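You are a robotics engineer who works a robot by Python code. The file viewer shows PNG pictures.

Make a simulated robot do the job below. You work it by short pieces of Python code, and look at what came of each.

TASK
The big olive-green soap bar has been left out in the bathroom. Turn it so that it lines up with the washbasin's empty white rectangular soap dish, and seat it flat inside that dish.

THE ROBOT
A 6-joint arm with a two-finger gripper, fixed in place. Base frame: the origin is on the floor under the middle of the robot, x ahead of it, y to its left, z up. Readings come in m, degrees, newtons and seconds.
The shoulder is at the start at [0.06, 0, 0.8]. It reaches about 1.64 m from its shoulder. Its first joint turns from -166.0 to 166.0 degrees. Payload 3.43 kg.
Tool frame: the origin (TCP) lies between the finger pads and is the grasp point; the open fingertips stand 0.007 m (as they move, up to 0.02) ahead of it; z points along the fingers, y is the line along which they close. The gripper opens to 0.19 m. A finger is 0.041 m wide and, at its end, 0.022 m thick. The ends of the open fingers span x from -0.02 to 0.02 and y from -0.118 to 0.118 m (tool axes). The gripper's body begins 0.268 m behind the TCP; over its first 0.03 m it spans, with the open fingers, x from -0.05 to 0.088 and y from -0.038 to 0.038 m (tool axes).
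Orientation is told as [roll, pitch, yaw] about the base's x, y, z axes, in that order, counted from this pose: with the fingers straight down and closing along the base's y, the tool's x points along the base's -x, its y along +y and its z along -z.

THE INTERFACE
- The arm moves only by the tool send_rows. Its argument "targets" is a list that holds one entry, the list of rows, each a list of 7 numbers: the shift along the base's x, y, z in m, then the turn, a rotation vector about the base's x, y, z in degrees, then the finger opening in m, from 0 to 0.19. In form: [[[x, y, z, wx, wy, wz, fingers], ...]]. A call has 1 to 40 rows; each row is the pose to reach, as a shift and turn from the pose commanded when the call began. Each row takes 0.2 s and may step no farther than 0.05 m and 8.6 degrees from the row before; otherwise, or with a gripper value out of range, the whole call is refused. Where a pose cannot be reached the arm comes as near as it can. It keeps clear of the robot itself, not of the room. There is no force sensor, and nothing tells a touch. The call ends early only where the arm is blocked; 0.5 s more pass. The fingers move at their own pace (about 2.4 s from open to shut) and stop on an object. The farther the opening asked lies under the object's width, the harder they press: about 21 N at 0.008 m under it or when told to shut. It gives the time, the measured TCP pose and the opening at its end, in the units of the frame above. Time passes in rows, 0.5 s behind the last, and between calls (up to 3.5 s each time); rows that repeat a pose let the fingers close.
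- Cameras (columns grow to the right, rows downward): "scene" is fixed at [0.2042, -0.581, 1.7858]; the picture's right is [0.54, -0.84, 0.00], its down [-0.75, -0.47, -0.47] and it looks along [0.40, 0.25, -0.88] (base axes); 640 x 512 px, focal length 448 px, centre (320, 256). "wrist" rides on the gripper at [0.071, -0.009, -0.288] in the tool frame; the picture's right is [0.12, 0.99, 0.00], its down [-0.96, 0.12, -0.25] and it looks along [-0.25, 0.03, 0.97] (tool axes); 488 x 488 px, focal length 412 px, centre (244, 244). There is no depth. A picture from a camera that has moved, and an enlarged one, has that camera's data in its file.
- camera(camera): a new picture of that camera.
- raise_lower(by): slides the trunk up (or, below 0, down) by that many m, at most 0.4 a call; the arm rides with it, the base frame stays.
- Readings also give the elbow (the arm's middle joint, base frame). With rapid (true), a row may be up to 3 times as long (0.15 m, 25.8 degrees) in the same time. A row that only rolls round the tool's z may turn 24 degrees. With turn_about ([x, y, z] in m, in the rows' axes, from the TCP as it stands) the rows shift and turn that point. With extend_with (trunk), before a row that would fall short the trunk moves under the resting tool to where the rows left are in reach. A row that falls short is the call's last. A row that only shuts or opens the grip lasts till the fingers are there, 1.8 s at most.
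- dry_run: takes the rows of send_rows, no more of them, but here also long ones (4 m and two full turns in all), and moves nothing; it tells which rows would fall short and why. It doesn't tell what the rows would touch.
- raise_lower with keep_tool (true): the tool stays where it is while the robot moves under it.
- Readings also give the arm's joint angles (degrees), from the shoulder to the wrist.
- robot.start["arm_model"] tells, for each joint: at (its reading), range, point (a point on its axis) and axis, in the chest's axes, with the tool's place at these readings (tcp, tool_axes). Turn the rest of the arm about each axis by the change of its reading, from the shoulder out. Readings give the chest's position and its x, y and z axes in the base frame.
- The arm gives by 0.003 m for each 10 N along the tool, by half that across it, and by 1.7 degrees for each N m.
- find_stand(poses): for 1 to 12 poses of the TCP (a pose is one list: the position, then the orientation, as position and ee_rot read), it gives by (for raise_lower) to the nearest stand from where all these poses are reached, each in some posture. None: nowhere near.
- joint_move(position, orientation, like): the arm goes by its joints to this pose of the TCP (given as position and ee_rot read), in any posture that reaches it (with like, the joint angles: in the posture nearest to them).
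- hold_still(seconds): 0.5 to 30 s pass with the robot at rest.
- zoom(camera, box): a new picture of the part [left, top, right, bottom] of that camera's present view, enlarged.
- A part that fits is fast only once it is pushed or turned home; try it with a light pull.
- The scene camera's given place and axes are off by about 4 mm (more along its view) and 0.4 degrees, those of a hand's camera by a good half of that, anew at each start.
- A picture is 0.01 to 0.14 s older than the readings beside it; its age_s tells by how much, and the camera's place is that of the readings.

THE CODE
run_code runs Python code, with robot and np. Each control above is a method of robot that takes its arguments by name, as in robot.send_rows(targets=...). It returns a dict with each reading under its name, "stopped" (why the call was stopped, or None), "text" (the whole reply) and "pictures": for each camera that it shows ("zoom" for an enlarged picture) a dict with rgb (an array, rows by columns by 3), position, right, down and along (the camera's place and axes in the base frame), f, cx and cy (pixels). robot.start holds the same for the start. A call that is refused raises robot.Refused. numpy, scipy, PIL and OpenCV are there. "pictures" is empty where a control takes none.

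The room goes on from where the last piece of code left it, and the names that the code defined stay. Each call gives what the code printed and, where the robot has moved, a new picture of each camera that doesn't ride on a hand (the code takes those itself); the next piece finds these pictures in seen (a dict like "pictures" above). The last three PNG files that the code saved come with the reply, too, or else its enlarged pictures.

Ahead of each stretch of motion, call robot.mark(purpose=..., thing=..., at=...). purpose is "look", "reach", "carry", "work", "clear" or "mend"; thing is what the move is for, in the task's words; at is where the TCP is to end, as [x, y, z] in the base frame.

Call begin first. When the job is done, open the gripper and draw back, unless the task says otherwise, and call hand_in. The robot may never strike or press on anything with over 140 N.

Request:
begin()

```text
The code runs in /workdir/runs/start0.
time_s: 0.0
position: [0.6504, -0.1077, 1.0905]
ee_rot: [0.0, 0.0, 0.0]
opening: 0.1899
joint angles: [10.3, 3.2, 0.0, 91.9, 0.0, 85.0, -10.3]
elbow: [0.143, -0.015, 1.5037]
trunk travel left (down, up): [-0.175, 0.065]
chest position: [-0.0005, 0.0, 0.8002]
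chest axes: [[1.0, 0.0004, 0.0], [-0.0004, 1.0, 0.0], [0.0, 0.0, 1.0]]
at 0 s; pictures: scene
```

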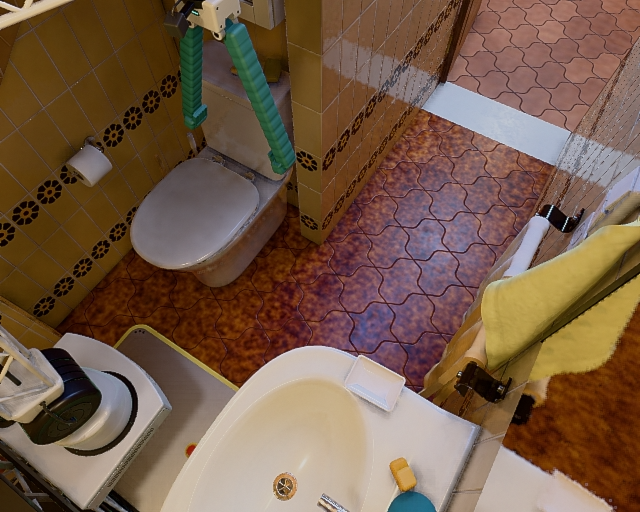

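```python
print(robot.start.keys())
print(robot.start['arm_model'])
for k,v in robot.start['pictures'].items():
    print(k,{a:b for a,b in v.items() if a!='rgb'})
from PIL import Image
w=robot.camera(camera='wrist')
p=w['pictures']['wrist']; print({a:b for a,b in p.items() if a!='rgb'})
Image.fromarray(p['rgb']).resize((976,976),Image.LANCZOS).save('w0.png')
z=robot.zoom(camera='scene',box=[200,20,310,120]); Image.fromarray(z['pictures']['zoom']['rgb']).save('z1.png'); print({a:b for a,b in z['pictures']['zoom'].items() if a!='rgb'}, z['pictures']['zoom']['rgb'].shape)
z=robot.zoom(camera='scene',box=[325,335,425,435]); Image.fromarray(z['pictures']['zoom']['rgb']).save('z2.png')
```

```text
dict_keys(['stopped', 'text', 'time_s', 'position', 'ee_rot', 'opening', 'joint angles', 'elbow', 'trunk travel left (down, up)', 'chest position', 'chest axes', 'pictures', 'arm_model'])
{'at': [10.32, 3.16, 0.0, 91.86, 0.0, 84.98, -10.34], 'range': [[-164.0, 164.0], [-84.0, 118.0], [0.0, 0.0], [2.0, 147.0], [-164.0, 164.0], [-115.0, 115.0], [-172.0, 172.0]], 'point': [[0.06, 0.0, -0.2143], [0.06, 0.0, 0.0001], [0.0715, -0.0021, 0.2121], [0.1451, -0.0155, 0.704], [0.3099, -0.0455, 0.7371], [0.6514, -0.1077, 0.7066], [0.6514, -0.1077, 0.6366]], 'axis': [[0.0, 0.0, -1.0], [0.1791, 0.9838, 0.0], [0.0, 0.0, 0.0], [0.1791, 0.9838, 0.0], [0.9801, -0.1784, -0.0875], [0.1791, 0.9838, 0.0], [0.0, 0.0, -1.0]], 'slides': [False, False, False, False, False, False, False], 'tcp': [0.6514, -0.1077, 0.2916], 'tool_axes': [[-1.0, -0.0004, 0.0], [-0.0004, 1.0, 0.0], [0.0, 0.0, -1.0]]}
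scene {'position': array([ 0.2042, -0.581 ,  1.7858]), 'right': array([ 0.535 , -0.8448,  0.    ]), 'down': array([-0.7452, -0.4719, -0.4711]), 'along': array([ 0.398 ,  0.2521, -0.8821]), 'f': 448.2, 'cx': 320.0, 'cy': 256.0, 'age_s': 0.063}
wrist {'position': array([ 0.5813, -0.1172,  1.3806]), 'right': array([-1.190e-01,  9.929e-01,  7.000e-04]), 'down': array([0.962 , 0.1151, 0.2473]), 'along': array([ 0.2455,  0.0302, -0.9689]), 'f': 411.7, 'cx': 244.0, 'cy': 244.0, 'age_s': 0.022}
{'position': array([ 0.5813, -0.1172,  1.3806]), 'right': array([-1.190e-01,  9.929e-01,  7.000e-04]), 'down': array([0.962 , 0.1151, 0.2473]), 'along': array([ 0.2455,  0.0302, -0.9689]), 'f': 411.7, 'cx': 244.0, 'cy': 244.0, 'age_s': 0.022}
{'position': array([ 0.2042, -0.581 ,  1.7858]), 'right': array([ 0.535 , -0.8448,  0.    ]), 'down': array([-0.7452, -0.4719, -0.4711]), 'along': array([ 0.398 ,  0.2521, -0.8821]), 'f': 2294.8, 'cx': 652.8, 'cy': 1208.3, 'age_s': 0.063} (512, 640, 3)
at 0 s; pictures: w0.png, z1.png, z2.png
```

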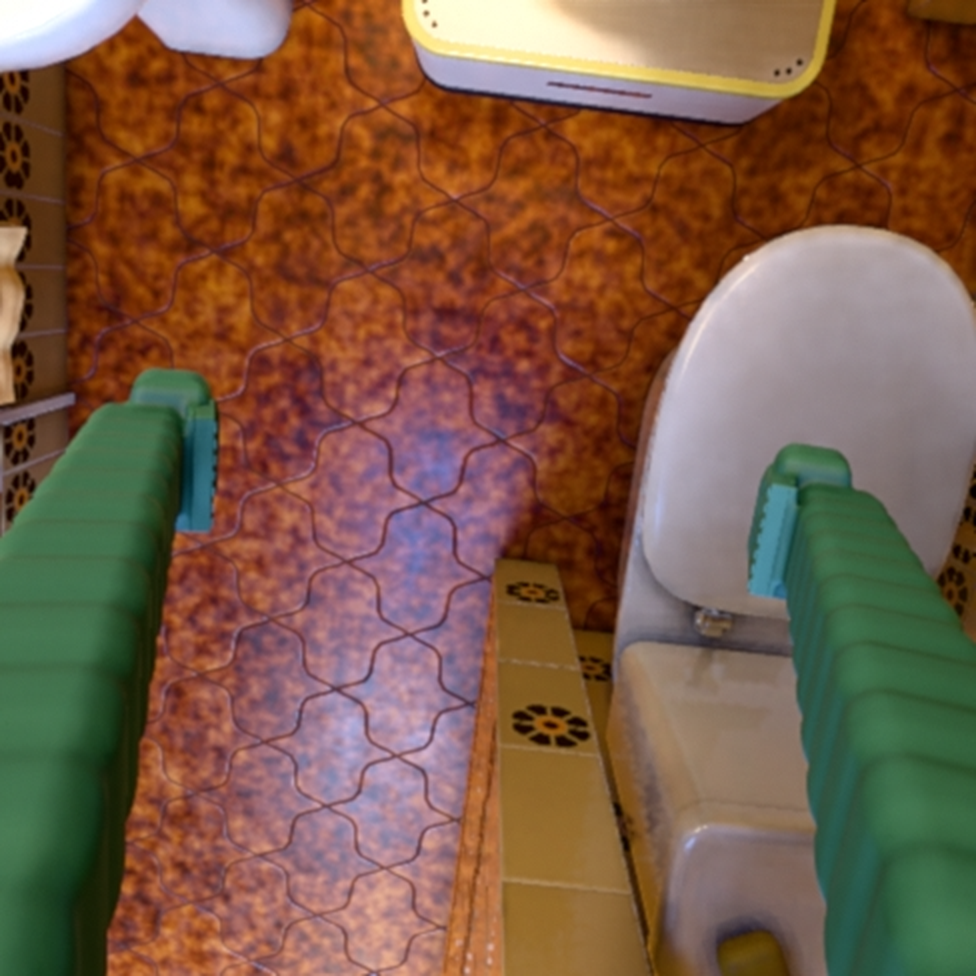

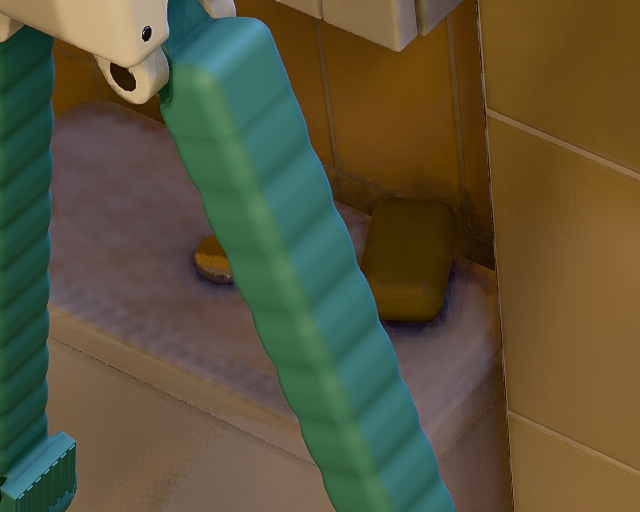

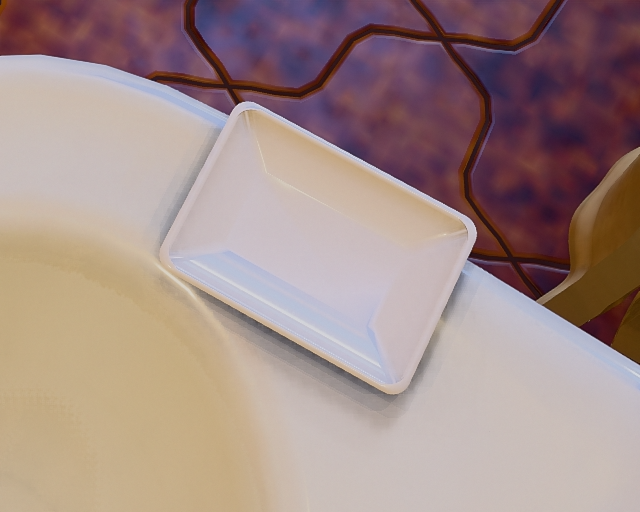

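```python
import cv2
P={}
def zz(cam,box,name,gain=None):
    z=robot.zoom(camera=cam,box=box)['pictures']['zoom']; P[name]=z
    im=z['rgb']
    if gain: im=(255*(im/255.)**gain).astype(np.uint8)
    Image.fromarray(im).save(name+'.png'); return z
P['w0']=p; P['s0']=robot.start['pictures']['scene']
zz('scene',[160,0,360,160],'sa',0.7)
zz('scene',[240,40,300,100],'sb',0.6)
zz('wrist',[290,370,408,488],'wa',0.7)
def ray(p,u,v):
    d=p['along']+p['right']*(u-p['cx'])/p['f']+p['down']*(v-p['cy'])/p['f']
    return np.array(p['position']),d/np.linalg.norm(d)
def onz(p,u,v,z):
    o,d=ray(p,u,v); return o+d*(z-o[2])/d[2]
def tri(*obs):
    A=np.zeros((3,3));b=np.zeros(3);R=[]
    for p,u,v in obs:
        o,d=ray(p,u,v);M=np.eye(3)-np.outer(d,d);A+=M;b+=M@o;R.append((o,M))
    x=np.linalg.solve(A,b)
    return x.round(4),[round(float(np.linalg.norm(M@(x-o))),4) for o,M in R]
def proj(p,X):
    d=np.array(X)-p['position'];z=d@p['along']
    return np.array([p['cx']+p['f']*(d@p['right'])/z,p['cy']+p['f']*(d@p['down'])/z])
```

```text
at 0 s; pictures: sa.png, sb.png, wa.png
```

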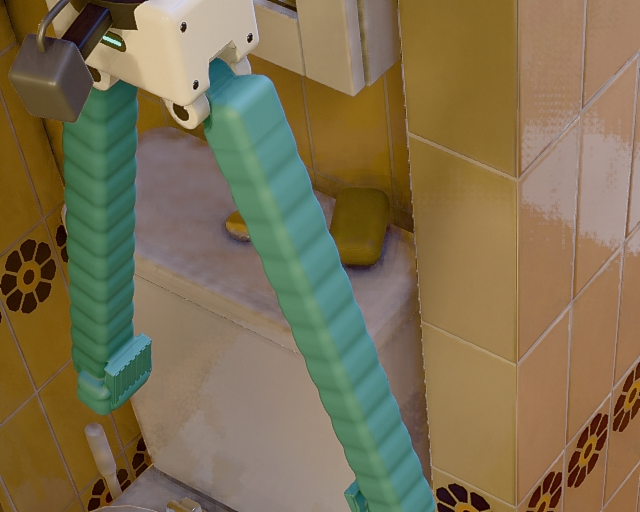

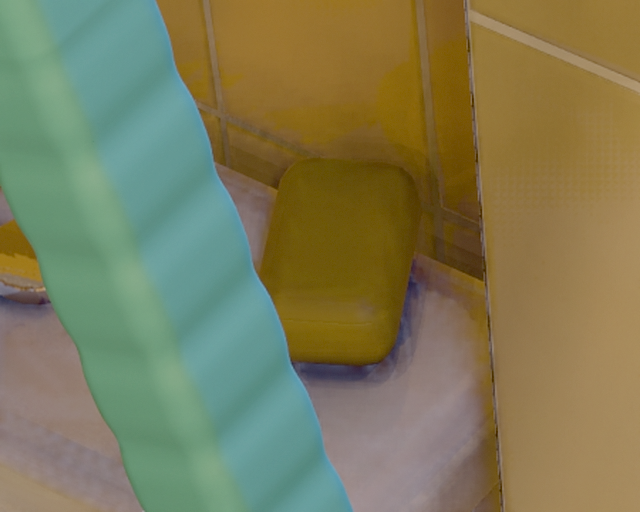

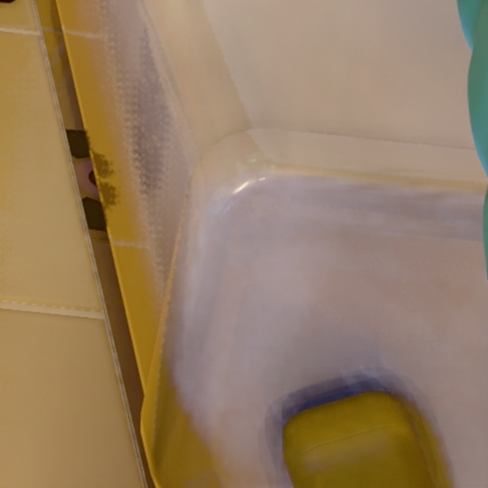

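```python
print('soap near right bottom',tri((P['sb'],385,358),(P['wa'],288,420)))
# partition front face, tile joints
def s2(name,u,v): return (P[name],u,v)
print('part. left edge joint',tri(s2('sa',422,322),(P['w0'],628/2,891/2)))
print('part. right edge joint',tri(s2('sa',517,362),(P['w0'],503/2,881/2)))
print('part. left edge joint b',tri(s2('sa',409,133),(P['w0'],628/2,891/2)))
print('part. right edge joint b',tri(s2('sa',519,178),(P['w0'],503/2,881/2)))
print('part floor r',tri(s2('s0',319,245),(P['w0'],495/2,560/2)))
print('part floor l',tri(s2('s0',301,235),(P['w0'],556/2,566/2)))
for z in [0.7,0.75,0.8,0.85]:
    print(z,[onz(P['sb'],u,v,z).round(3) for u,v in [(385,358),(290,360)]],[onz(P['sb'],u,v,z+0.03).round(3) for u,v in [(410,165),(290,160),(380,315)]])
zz('scene',[0,0,320,256],'sc',0.7)
zz('scene',[320,256,640,512],'sd')
zz('scene',[340,345,412,417],'se')
```

```text
soap near right bottom (array([1.0943, 0.1396, 0.8077]), [0.0006, 0.0006])
part. left edge joint (array([1.0481, 0.0541, 0.8119]), [0.0001, 0.0001])
part. right edge joint (array([ 1.0541, -0.0479,  0.8089]), [0.0006, 0.0006])
part. left edge joint b (array([ 0.8315, -0.0599,  1.1491]), [0.0508, 0.0508])
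part. right edge joint b (array([ 0.9045, -0.0962,  1.0734]), [0.0573, 0.0573])
part floor r (array([ 1.047 , -0.0458,  0.0267]), [0.0041, 0.0041])
part floor l (array([ 1.0587,  0.0635, -0.0033]), [0.0011, 0.0011])
0.7 [array([1.193, 0.219, 0.7  ]), array([1.172, 0.251, 0.7  ])] [array([1.264, 0.253, 0.73 ]), array([1.24 , 0.296, 0.73 ]), array([1.185, 0.213, 0.73 ])]
0.75 [array([1.148, 0.182, 0.75 ]), array([1.127, 0.213, 0.75 ])] [array([1.214, 0.214, 0.78 ]), array([1.191, 0.255, 0.78 ]), array([1.138, 0.175, 0.78 ])]
0.8 [array([1.102, 0.145, 0.8  ]), array([1.082, 0.174, 0.8  ])] [array([1.164, 0.174, 0.83 ]), array([1.142, 0.213, 0.83 ]), array([1.092, 0.138, 0.83 ])]
0.85 [array([1.057, 0.109, 0.85 ]), array([1.038, 0.136, 0.85 ])] [array([1.113, 0.135, 0.88 ]), array([1.093, 0.172, 0.88 ]), array([1.046, 0.1  , 0.88 ])]
at 0 s; pictures: sc.png, sd.png, se.png
```

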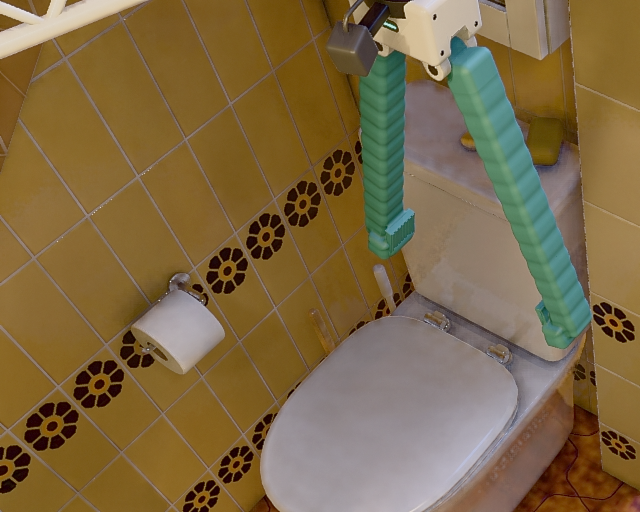

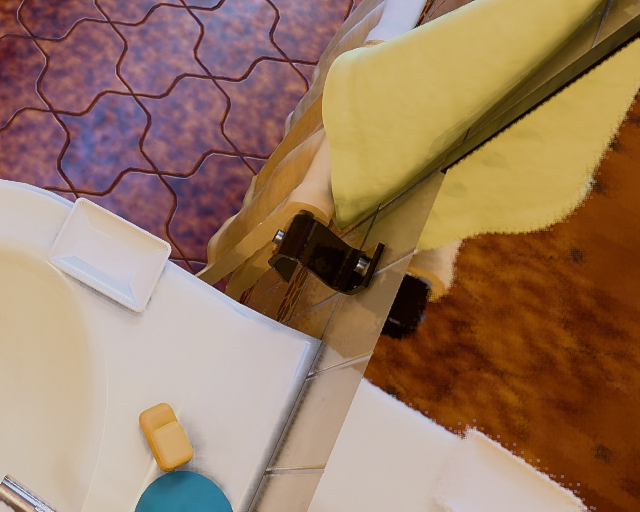

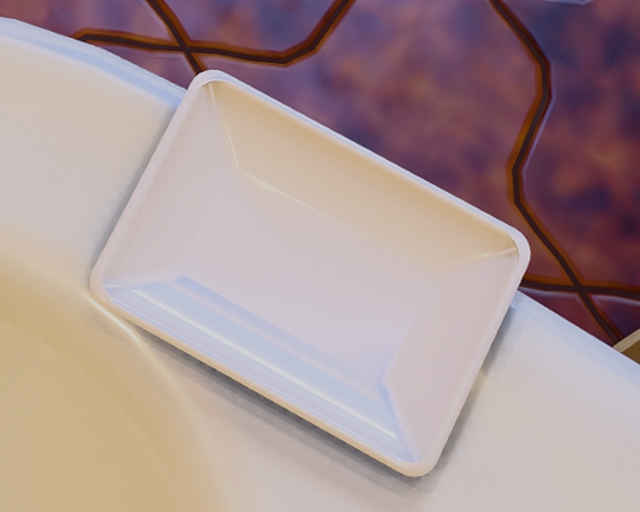

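```python
def onplane(p,u,v,ax,val):
    o,d=ray(p,u,v); return o+d*(val-o[ax])/d[ax]
print('back wall floor',onz(P['sc'],578,404,0),onz(P['sc'],598,418,0),onz(P['w0'],595/2,632/2,0))
for x in [1.05,1.1,1.15,1.2,1.25]:
    print(x,[onplane(P['sa'],u,v,0,x).round(3) for u,v in [(355,96),(364,88),(398,65),(305,76),(258,55),(348,0)]])
for z in [0.8,0.85,0.9,0.95]:
    c=np.array([onz(P['se'],u,v,z) for u,v in [(203,63),(537,240),(425,485),(83,292)]])
    print(z,c.round(3).tolist(),np.linalg.norm(c-np.roll(c,-1,0),axis=1).round(4))
zz('scene',[215,0,305,72],'sf',0.6)
zz('wrist',[0,0,160,160],'wb')
zz('scene',[380,380,640,512],'sg')
```

```text
back wall floor [1.17955707 0.21391847 0.        ] [ 1.17157816e+00  1.50665809e-01 -2.22044605e-16] [1.175382   0.15033348 0.        ]
1.05 [array([1.05 , 0.108, 1.024]), array([1.05 , 0.098, 1.035]), array([1.05 , 0.061, 1.068]), array([1.05 , 0.159, 1.023]), array([1.05 , 0.208, 1.024]), array([1.05 , 0.105, 1.106])]
1.1 [array([1.1  , 0.149, 0.978]), array([1.1  , 0.138, 0.99 ]), array([1.1  , 0.099, 1.025]), array([1.1  , 0.203, 0.977]), array([1.1  , 0.254, 0.979]), array([1.1  , 0.145, 1.066])]
1.15 [array([1.15 , 0.189, 0.933]), array([1.15 , 0.178, 0.946]), array([1.15 , 0.137, 0.983]), array([1.15 , 0.247, 0.932]), array([1.15 , 0.301, 0.934]), array([1.15 , 0.186, 1.025])]
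1.2 [array([1.2  , 0.23 , 0.888]), array([1.2  , 0.218, 0.901]), array([1.2  , 0.175, 0.941]), array([1.2  , 0.29 , 0.887]), array([1.2  , 0.348, 0.888]), array([1.2  , 0.226, 0.985])]
1.25 [array([1.25 , 0.271, 0.843]), array([1.25 , 0.258, 0.857]), array([1.25 , 0.213, 0.898]), array([1.25 , 0.334, 0.842]), array([1.25 , 0.394, 0.843]), array([1.25 , 0.267, 0.945])]
0.8 [[0.487, -0.506, 0.8], [0.494, -0.62, 0.8], [0.412, -0.625, 0.8], [0.406, -0.511, 0.8]] [0.114  0.0818 0.1143 0.0808]
0.85 [[0.473, -0.51, 0.85], [0.479, -0.618, 0.85], [0.402, -0.623, 0.85], [0.396, -0.514, 0.85]] [0.1082 0.0776 0.1085 0.0767]
0.9 [[0.458, -0.514, 0.9], [0.465, -0.616, 0.9], [0.391, -0.621, 0.9], [0.386, -0.518, 0.9]] [0.1024 0.0735 0.1027 0.0726]
0.95 [[0.444, -0.518, 0.95], [0.45, -0.614, 0.95], [0.381, -0.618, 0.95], [0.375, -0.522, 0.95]] [0.0967 0.0693 0.0969 0.0685]
at 0 s; pictures: sf.png, wb.png, sg.png
```

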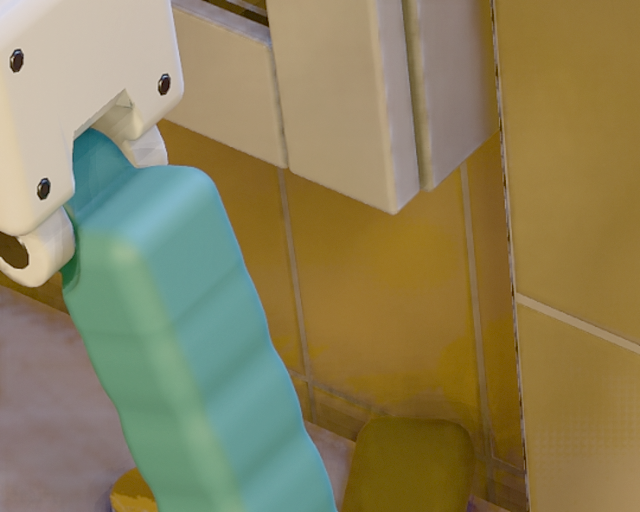

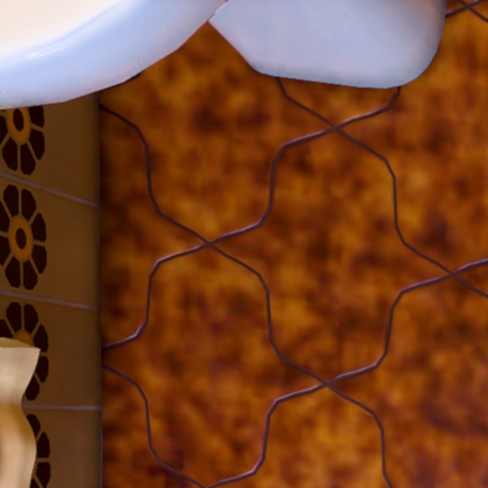

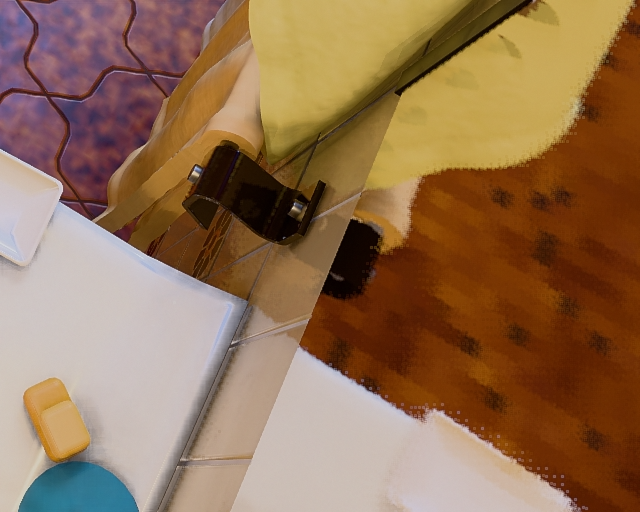

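```python
from scipy.spatial.transform import Rotation as Rot
R0=np.array([[-1,0,0],[0,1,0],[0,0,-1.]])
def Rof(rpy): return Rot.from_euler('xyz',rpy,degrees=True).as_matrix()@R0
def rpyof(R): return Rot.from_matrix(R@R0.T).as_euler('xyz',degrees=True)
tcp=np.array(robot.start['position']);R=Rof(robot.start['ee_rot'])
z=zz('scene',[130,0,350,176],'sh',0.8)
# points on the camera-side face of the fingers (tool x=+0.02)
def toolpt(p,u,v,xt,tcp=tcp,R=R):
    o,d=ray(p,u,v);o=R.T@(o-tcp);d=R.T@d
    return (o+d*(xt-o[0])/d[0]).round(4)
im=cv2.cvtColor(np.array(Image.open('sh.png')),cv2.COLOR_RGB2BGR)
im=cv2.resize(im,None,fx=2,fy=2,interpolation=cv2.INTER_CUBIC)
for zt in np.arange(-0.3,0.021,0.02):
    for yt in np.arange(-0.14,0.141,0.02):
        u,v=proj(z,tcp+R@np.array([0.0205,yt,zt]))*2
        cv2.circle(im,(int(u),int(v)),2,(0,0,255) if abs(yt)>1e-6 and abs(zt)>1e-6 else (255,255,255),-1)
cv2.imwrite('sh2.png',im)
print(Rof([0,-35,27]).round(3))
```

```text
[[-0.73  -0.454  0.511]
 [-0.372  0.891  0.26 ]
 [-0.574  0.    -0.819]]
at 0 s; pictures: sh.png, sh2.png
```

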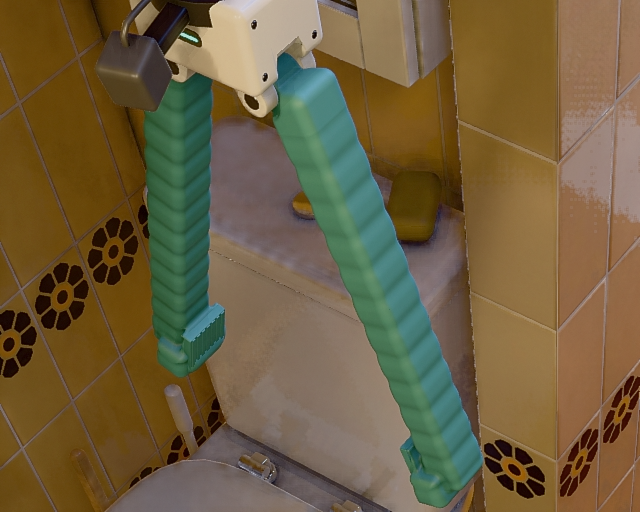

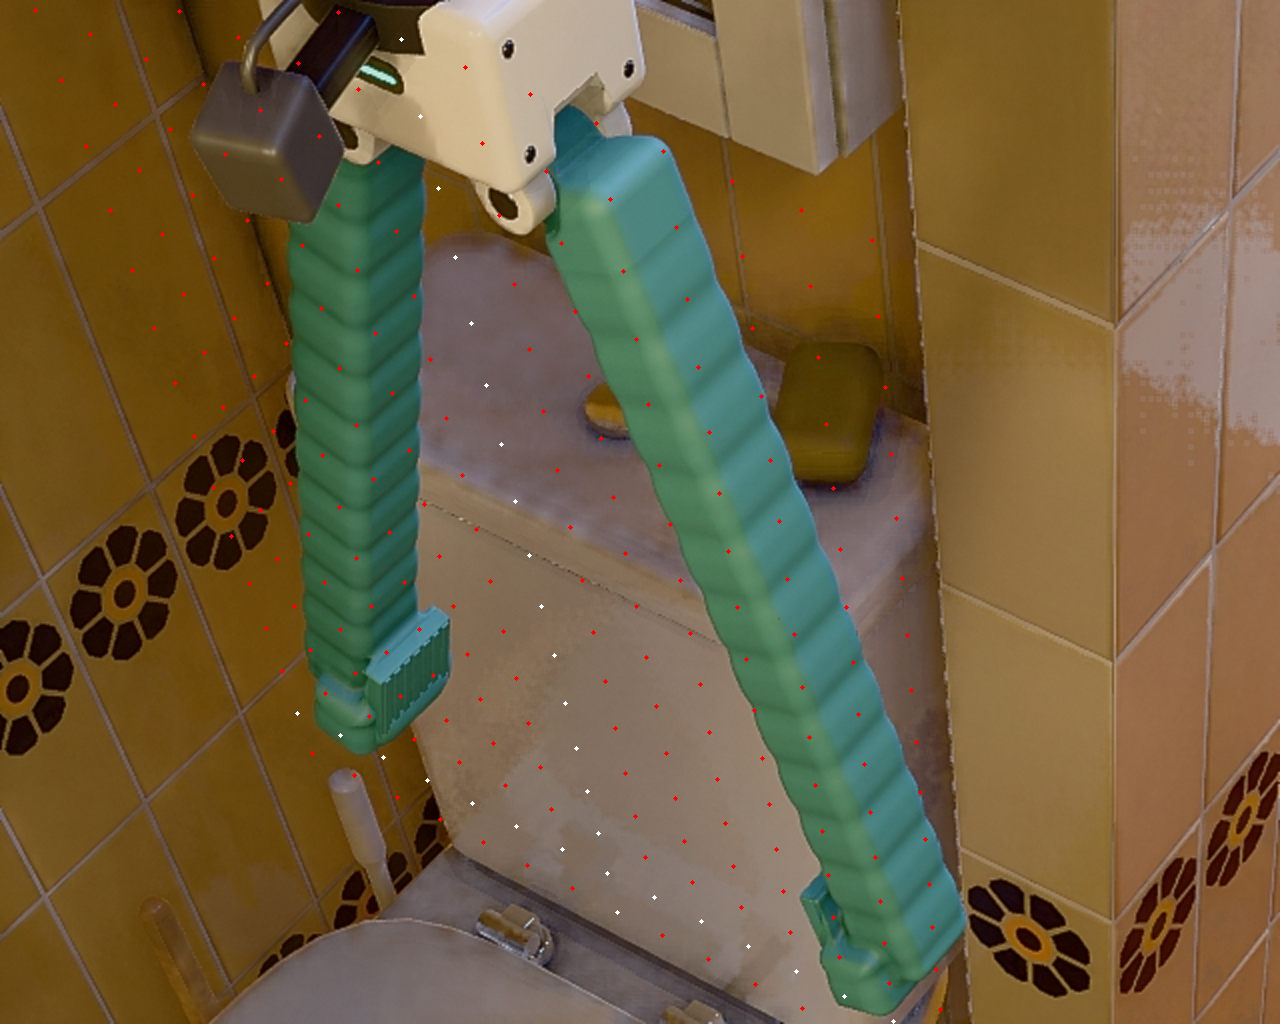

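```python
z=P['sh']
for n,u,v,xt in [('padtop near',380,683,.02),('padbot near',385,738,.02),('padtop far',449,618,-.02),('padbot far',450,677,-.02),('tipL',360,752,.017),('tipL out',318,722,.017),('R outer top',600,205,.017),('R outer top far',668,150,-.017),('R outer low',912,978,.017),('R outer low far',965,925,-.017),('Rtip',880,1013,.017),('Rtip in',838,990,.017),('pivot',503,205,.025),('body corner',500,190,.03),('body far',643,85,-.03)]:
    print(n,toolpt(z,u/2,v/2,xt))
# pad from both cameras
for n,a,b in [('pad top near inner',(380,683),(783,598)),('pad top near?',(380,683),(797,487)),('pad bot near',(385,738),(770,484)),('pad bot far',(450,677),(749,565)),('pad top far',(449,618),(750,595))]:
    X,e=tri((z,a[0]/2,a[1]/2),(P['w0'],b[0]/2,b[1]/2)); print(n,(R.T@(X-tcp)).round(4),e)
zz('wrist',[350,210,450,310],'wc');zz('wrist',[45,175,145,275],'wd')
print(robot.find_stand(poses=[[0.88,0.08,1.07,0,-30,27],[1.125,0.175,0.84,0,-30,27],[0.43,-0.565,0.89,0,-30,-87],[0.43,-0.565,1.05,0,-30,-87]])['text'])
```

```text
padtop near [ 0.02    0.0892 -0.0409]
padbot near [ 0.02    0.0964 -0.0111]
padtop far [-0.02    0.0931 -0.0359]
padbot far [-0.02    0.1018 -0.0037]
tipL [0.017  0.1171 0.0099]
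tipL out [0.017  0.1351 0.0048]
R outer top [ 0.017  -0.0526 -0.2734]
R outer top far [-0.017  -0.0469 -0.2662]
R outer low [ 0.017  -0.1268 -0.0234]
R outer low far [-0.017  -0.1243 -0.0141]
Rtip [ 0.017  -0.1115  0.005 ]
Rtip in [ 0.017  -0.0942  0.0042]
pivot [ 0.025  -0.027  -0.2685]
body corner [ 0.03   -0.0324 -0.2777]
body far [-0.03   -0.0298 -0.2705]
pad top near inner [-0.0264  0.1278  0.0123] [0.0138, 0.0138]
pad top near? [ 0.0156  0.0965 -0.0333] [0.0009, 0.0009]
pad bot near [ 0.0114  0.103  -0.0005] [0.0029, 0.0029]
pad bot far [-0.0187  0.0978 -0.0074] [0.0015, 0.0015]
pad top far [-0.0178  0.0875 -0.0412] [0.0018, 0.0018]
by: 0.0
at 0 s; pictures: scene, wc.png, wd.png
```

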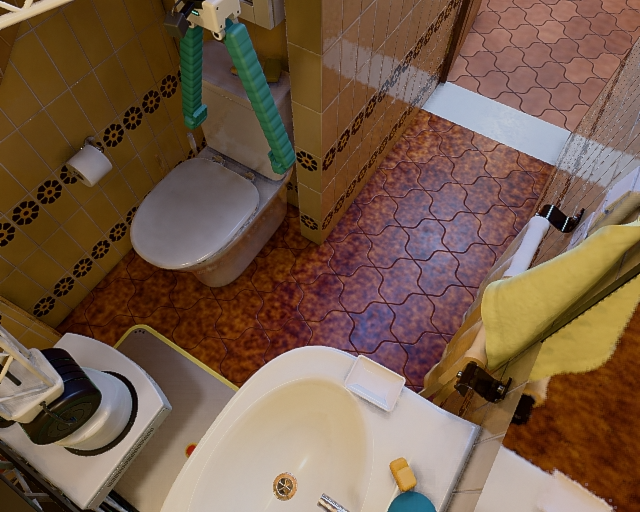

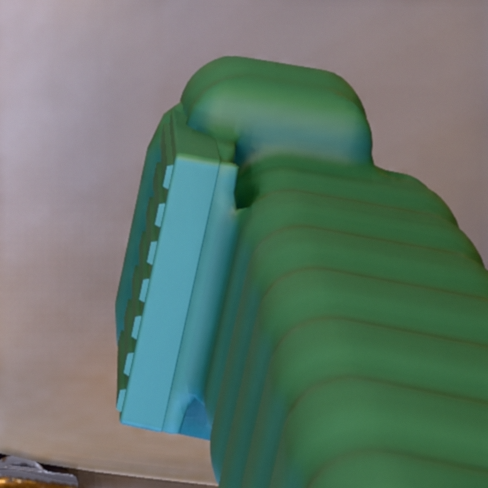

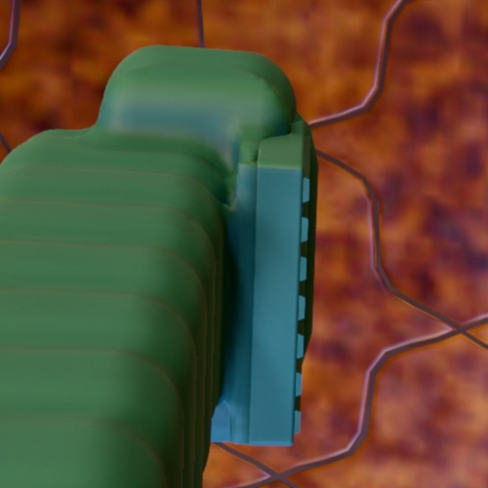

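```python
from scipy.interpolate import CubicSpline, PchipInterpolator
cmd={'p':np.array(robot.start['position']),'R':Rof([0,0,0]),'g':0.19}
def plan(wps,vmax=0.04,wmax=7.0,nmin=2):
    # wps: list of (pos, rpy, opening); smooth path with eased ends
    pts=[np.r_[cmd['p'],rpyof(cmd['R']),cmd['g']]]+[np.r_[a,b,c] for a,b,c in wps]
    pts=np.array(pts,float)
    seg=[max(np.linalg.norm(b[:3]-a[:3])/vmax,np.degrees(Rot.from_matrix(Rof(b[3:6])@Rof(a[3:6]).T).magnitude())/wmax,1e-3) for a,b in zip(pts[:-1],pts[1:])]
    s=np.r_[0,np.cumsum(seg)]
    f=PchipInterpolator(s,pts)
    n=max(nmin,int(np.ceil(s[-1]*1.25)))
    while True:
        t=np.arange(1,n+1)/n; a=0.2
        e=np.where(t<a,t*t/(2*a),np.where(t>1-a,1-a-(1-t)**2/(2*a),t-a/2))/(1-a)
        Q=f(e*s[-1]); rows=[];ok=True;pp=cmd['p'];Rp=cmd['R']
        for q in Q:
            Rq=Rof(q[3:6])
            if np.linalg.norm(q[:3]-pp)>0.048 or np.degrees(Rot.from_matrix(Rq@Rp.T).magnitude())>8.3: ok=False
            pp=q[:3];Rp=Rq
            rows.append([*(q[:3]-cmd['p']),*Rot.from_matrix(Rq@cmd['R'].T).as_rotvec(degrees=True),float(np.clip(q[6],0,0.19))])
        if ok: break
        n+=1
    return [[float(x) for x in r] for r in rows],Q
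def go(wps,**k):
    rows,Q=plan(wps,**k)
    r=robot.send_rows(targets=[rows])
    cmd['p']=Q[-1,:3].copy();cmd['R']=Rof(Q[-1,3:6]);cmd['g']=float(Q[-1,6])
    print(len(rows),'rows',r['text']); return r
def wp(name,gain=None):
    p=robot.camera(camera='wrist')['pictures']['wrist'];P[name]=p
    im=p['rgb']
    if gain: im=(255*(im/255.)**gain).astype(np.uint8)
    Image.fromarray(im).resize((976,976),Image.LANCZOS).save(name+'.png');return p
W=[([0.92,0.17,0.98],[0,-30,25],0.10)]
rows,Q=plan(W)
print(robot.dry_run(targets=[rows])['text'])
robot.mark(purpose='reach',thing='big olive-green soap bar',at=[0.92,0.17,0.98])
r=go(W)
wp('w1',0.8)
zz('scene',[205,10,315,98],'s1',0.6)
```

```text
every row is in reach
13 rows time_s: 4.0
position: [0.9207, 0.1705, 0.9813]
ee_rot: [-0.1, -29.9, 25.1]
opening: 0.0995
joint angles: [-7.0, 11.2, 0.0, 100.4, 13.6, 40.5, -26.2]
elbow: [0.2424, 0.0231, 1.4854]
joints allow a turn about the tool's z of: [200.0, -140.0]
trunk travel left (down, up): [-0.175, 0.065]
chest position: [-0.0004, 0.0001, 0.8002]
chest axes: [[1.0, 0.0, -0.0001], [0.0, 1.0, -0.0001], [0.0001, 0.0001, 1.0]]
at 4 s; pictures: scene, w1.png, s1.png
```

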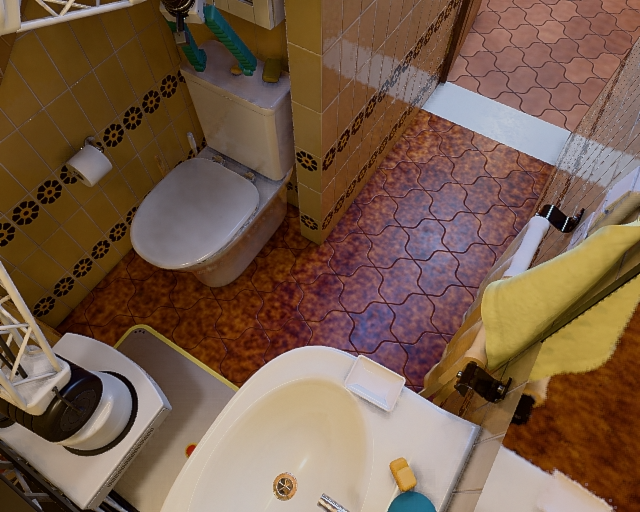

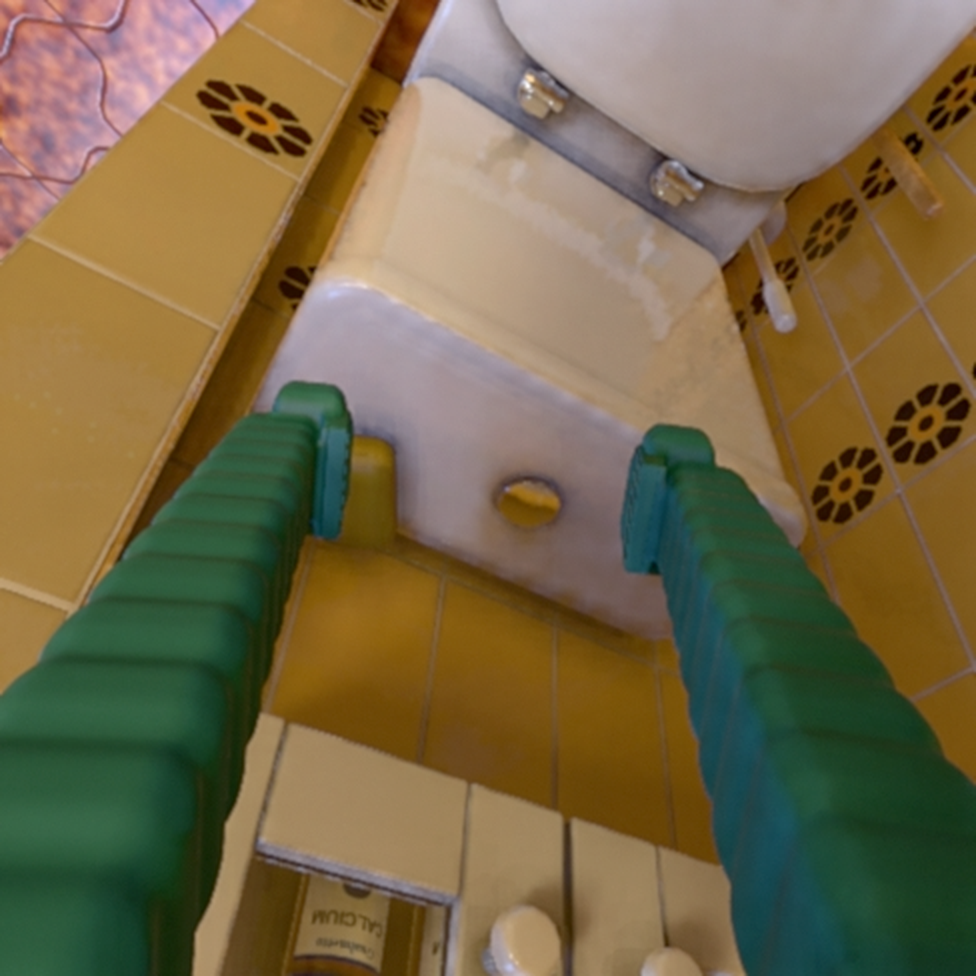

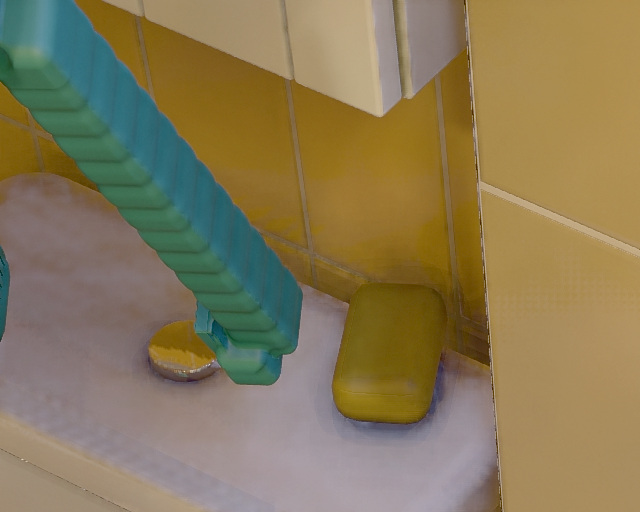

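```python
s1=P['s1'];w1=P['w1']
print('cab joint1',tri((s1,292,80),(w1,286/2,723/2)))
print('cab joint2',tri((s1,143,17),(w1,470/2,784/2)))
print('button',tri((s1,186,347),(w1,529/2,502/2)))
zz('wrist',[145,200,225,280],'we',0.7)
zz('scene',[252,50,292,90],'s2',0.6)
zz('wrist',[120,340,400,488],'wf',0.7)
```

```text
cab joint1 (array([1.0386, 0.1493, 1.0307]), [0.0017, 0.0017])
cab joint2 (array([1.0409, 0.2357, 1.0289]), [0.0019, 0.0019])
button (array([1.0605, 0.2709, 0.8186]), [0.0013, 0.0013])
at 4 s; pictures: we.png, s2.png, wf.png
```

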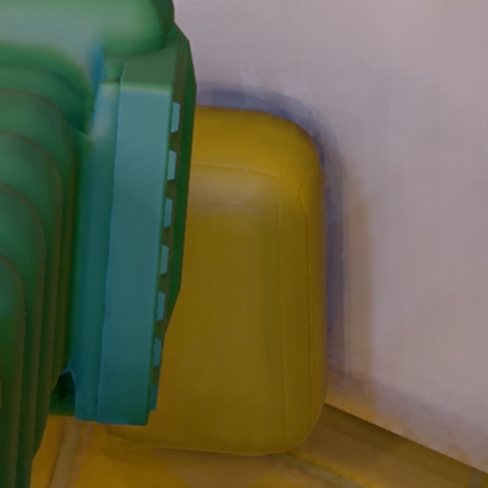

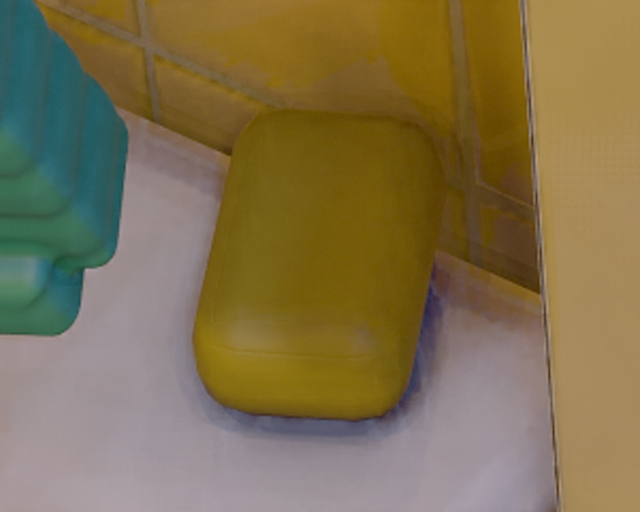

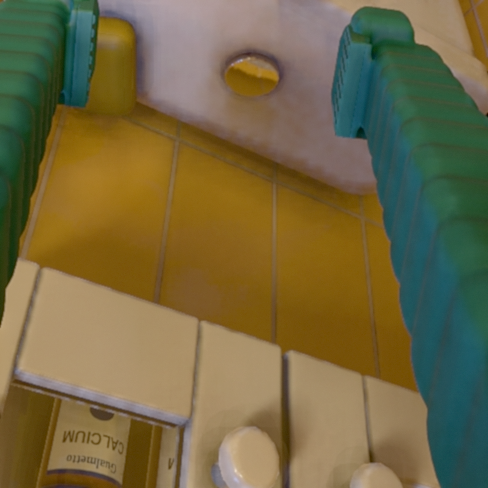

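```python
from scipy.optimize import least_squares
from scipy.spatial import ConvexHull
sil={'s2':[(196,335),(198,310),(212,240),(230,160),(240,132),(258,113),(275,108),(340,112),(400,117),(425,126),(440,150),(445,185),(437,250),(420,335),(408,385),(398,405),(380,416),(350,419),(290,417),(245,413),(218,402),(203,380),(196,355)],
'we':[(198,106),(250,110),(280,117),(305,131),(319,152),(325,190),(327,280),(327,380),(321,412),(305,440),(285,452),(255,455),(180,448),(130,442),(108,432)],
'wa':[(283,432),(289,419),(305,409),(340,399),(375,392),(395,394),(415,407),(430,430),(445,465),(451,487),(284,455),(294,487)]}
def soap_pts(L,W,H,rc,re):
    out=[]
    for ph in np.linspace(-np.pi/2,np.pi/2,14):
        for th in (np.arange(40)+.5)*2*np.pi/40:
            c,s=np.cos(th),np.sin(th);rr=rc-re+re*np.cos(ph)
            out.append([np.sign(c)*(L/2-rc)+rr*c,np.sign(s)*(W/2-rc)+rr*s,np.sign(ph)*(H/2-re)+re*np.sin(ph)])
    return np.array(out)
def projN(p,X):
    d=X-p['position'];z=d@p['along']
    return np.c_[p['cx']+p['f']*(d@p['right'])/z,p['cy']+p['f']*(d@p['down'])/z],z.mean()
def silres(X,sil):
    res=[]
    for k,pts in sil.items():
        uv,zm=projN(P[k],X);eq=ConvexHull(uv).equations
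        res+=list((np.array(pts)@eq[:,:2].T+eq[:,2]).max(1)*zm/P[k]['f']*1000)
    return np.array(res)
def model(x):
    return soap_pts(*x[4:9])@Rot.from_euler('z',x[3],degrees=True).as_matrix().T+x[:3]
f=least_squares(lambda x:silres(model(x),sil),[1.12,0.175,0.825,27,0.09,0.055,0.03,0.012,0.008],x_scale=[.01,.01,.01,5,.01,.01,.01,.01,.01],diff_step=1e-4)
print(f.x.round(4),np.std(f.fun));print(f.fun.round(1))
S=f.x.copy()
ims=[]
for k in ['s2','we']:
    im=np.array(Image.open(k+'.png')).copy();uv,_=projN(P[k],model(S));h=ConvexHull(uv)
    cv2.polylines(im,[uv[h.vertices].astype(np.int32)],True,(255,0,0),1);ims.append(im[:488])
Image.fromarray(np.hstack(ims)).save('fit.png')
```

```text
[1.11400e+00 1.73200e-01 8.21700e-01 2.64026e+01 8.67000e-02 5.54000e-02
 3.48000e-02 1.61000e-02 1.60000e-02] 1.2783001008333799
[-2.1 -1.9 -1.2 -0.9  0.1  1.1  1.   0.7  0.9  1.9  0.8 -0.6 -0.6 -0.4
 -0.3  0.5  0.2 -0.7 -0.1 -0.1  0.1 -0.8 -1.4  1.3  1.5  1.1  0.9  0.2
 -1.4 -1.1 -1.  -0.9 -0.3 -0.5 -1.3 -1.3 -1.3 -1.1  0.3  0.2 -0.8 -0.9
 -1.5 -0.1  1.3  2.6  4.   3.6 -0.3  0. ]
at 4 s; pictures: fit.png
```

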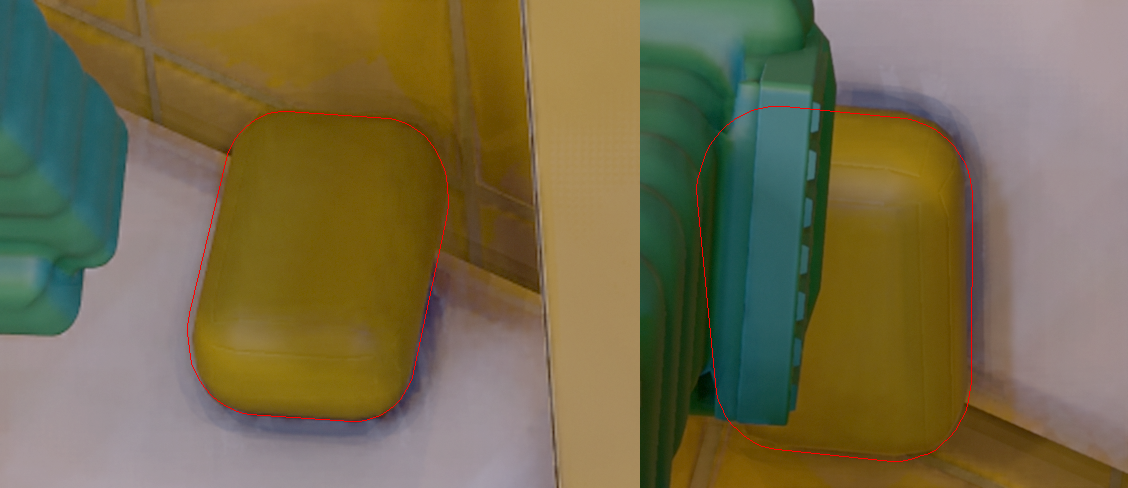

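```python
zz('scene',[180,40,220,80],'f1',0.6)
zz('scene',[228,46,268,86],'f2',0.6)
zz('wrist',[295,205,380,290],'f3',0.7)
T1=(np.array(r['position']),Rof(r['ee_rot']))
for k in ['w0','w1']:
    t,Rr=(tcp,R) if k=='w0' else T1
    p=P[k];print(Rr.T@(p['position']-t),Rr.T@p['along'],Rr.T@p['right'])
```

```text
[ 0.0691 -0.0095 -0.2901] [-0.2455  0.0302  0.9689] [ 1.190e-01  9.929e-01 -7.000e-04]
[ 0.07189898 -0.01009239 -0.28691522] [-0.24613864  0.02876052  0.9688061 ] [1.17943769e-01 9.93061111e-01 5.81334594e-04]
at 4 s; pictures: f1.png, f2.png, f3.png
```

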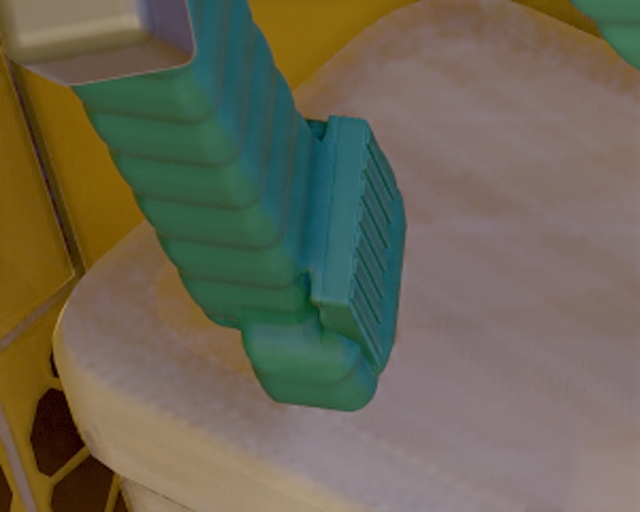

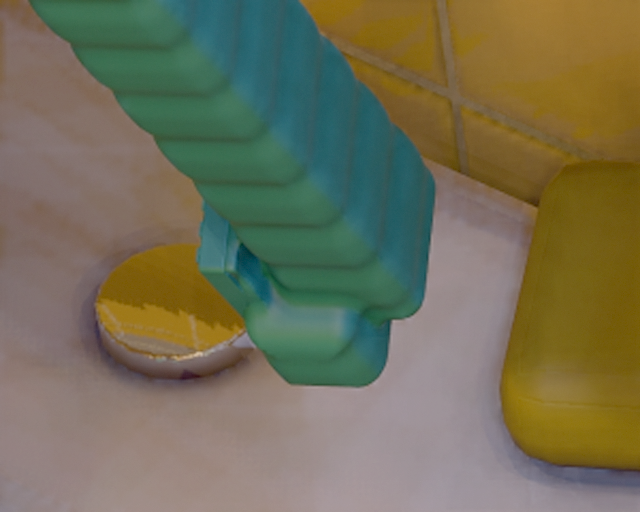

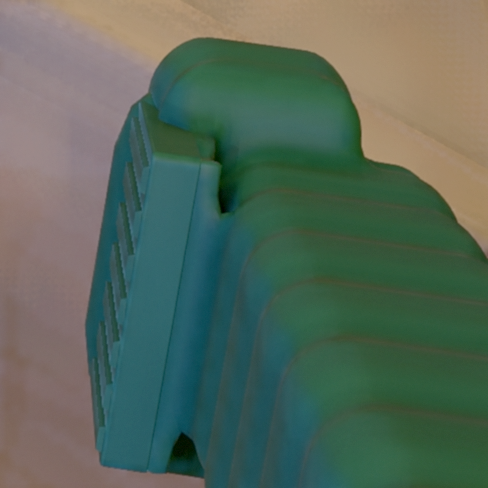

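```python
t,Rr=T1
for n,a,b in [('top near',(349,304),(152,156)),('top far',(366,121),(100,463)),('top near back',(312,301),(219,163)),('top far back',(329,118),(165,472)),('mid near',(380,372),(138,102)),('far bottom',(405,222),(85,325)),('near bottom',(395,340),(115,145)),('tip near in',(365,405),(185,40)),('tip near out',(275,402),(320,56))]:
    X,e=tri((P['f1'],*a),(P['f3'],*b)); print(n,(Rr.T@(X-t)).round(4),e)
for n,a,xt in [('top near',(152,156),.0205),('top far',(100,463),-.0205),('mid near',(138,102),.0205),('tip',(200,38),.0205),('tip',(200,38),.018),('tip',(200,38),.015),('tipo',(320,56),.018)]:
    print(n,toolpt(P['f3'],*a,xt,t,Rr))
for n,a,xt in [('top near',(349,304),.0205),('top far',(366,121),-.0205),('mid near',(380,372),.0205),('tip',(355,410),.0205),('tip',(355,410),.015),('tip',(355,410),.01),('tipo',(275,402),.015)]:
    print(n,toolpt(P['f1'],*a,xt,t,Rr))
```

```text
top near [ 0.0241  0.0421 -0.0483] [0.0004, 0.0004]
top far [-0.0082  0.0401 -0.0552] [0.0006, 0.0006]
top near back [ 0.0246  0.049  -0.0496] [0.0005, 0.0005]
top far back [-0.0067  0.046  -0.0593] [0.0004, 0.0004]
mid near [ 0.0231  0.048  -0.0104] [0.0008, 0.0008]
far bottom [-0.0034  0.0436 -0.0189] [0.0003, 0.0003]
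near bottom [ 0.0177  0.0451 -0.0128] [0.0002, 0.0002]
tip near in [ 0.0304  0.0517 -0.009 ] [0.0002, 0.0002]
tip near out [ 0.031   0.069  -0.0099] [0.0011, 0.0011]
top near [ 0.0205  0.0455 -0.0314]
top far [-0.0205  0.0485 -0.0176]
mid near [0.0205 0.0498 0.0014]
tip [0.0205 0.0698 0.0613]
tip [0.018  0.0737 0.0783]
tip [0.015  0.0784 0.0986]
tipo [0.018  0.0917 0.0743]
top near [ 0.0205  0.0463 -0.0377]
top far [-0.0205  0.0509 -0.0259]
mid near [ 0.0205  0.0519 -0.0013]
tip [0.0205 0.0651 0.0222]
tip [0.015  0.0709 0.0381]
tip [0.01   0.0762 0.0524]
tipo [0.015  0.0883 0.0375]
at 4 s; pictures: none, as the robot has not moved
```

```python
im=P['sa']['rgb'][320:430,60:170]
im=(255*(im/255.)**0.55).astype(np.uint8)
Image.fromarray(im).resize((880,880),Image.BICUBIC).save('t1.png')
im=P['sh']['rgb'][412:512,390:490]
im=(255*(im/255.)**0.55).astype(np.uint8)
Image.fromarray(im).resize((800,800),Image.BICUBIC).save('t2.png')
im=P['f1']['rgb'][90:430,180:440]
im=(255*np.clip((im/255.)**0.5*1.3,0,1)).astype(np.uint8)
Image.fromarray(im).resize((780,1020),Image.BICUBIC).save('t3.png')
```

```text
at 4 s; pictures: t1.png, t2.png, t3.png
```

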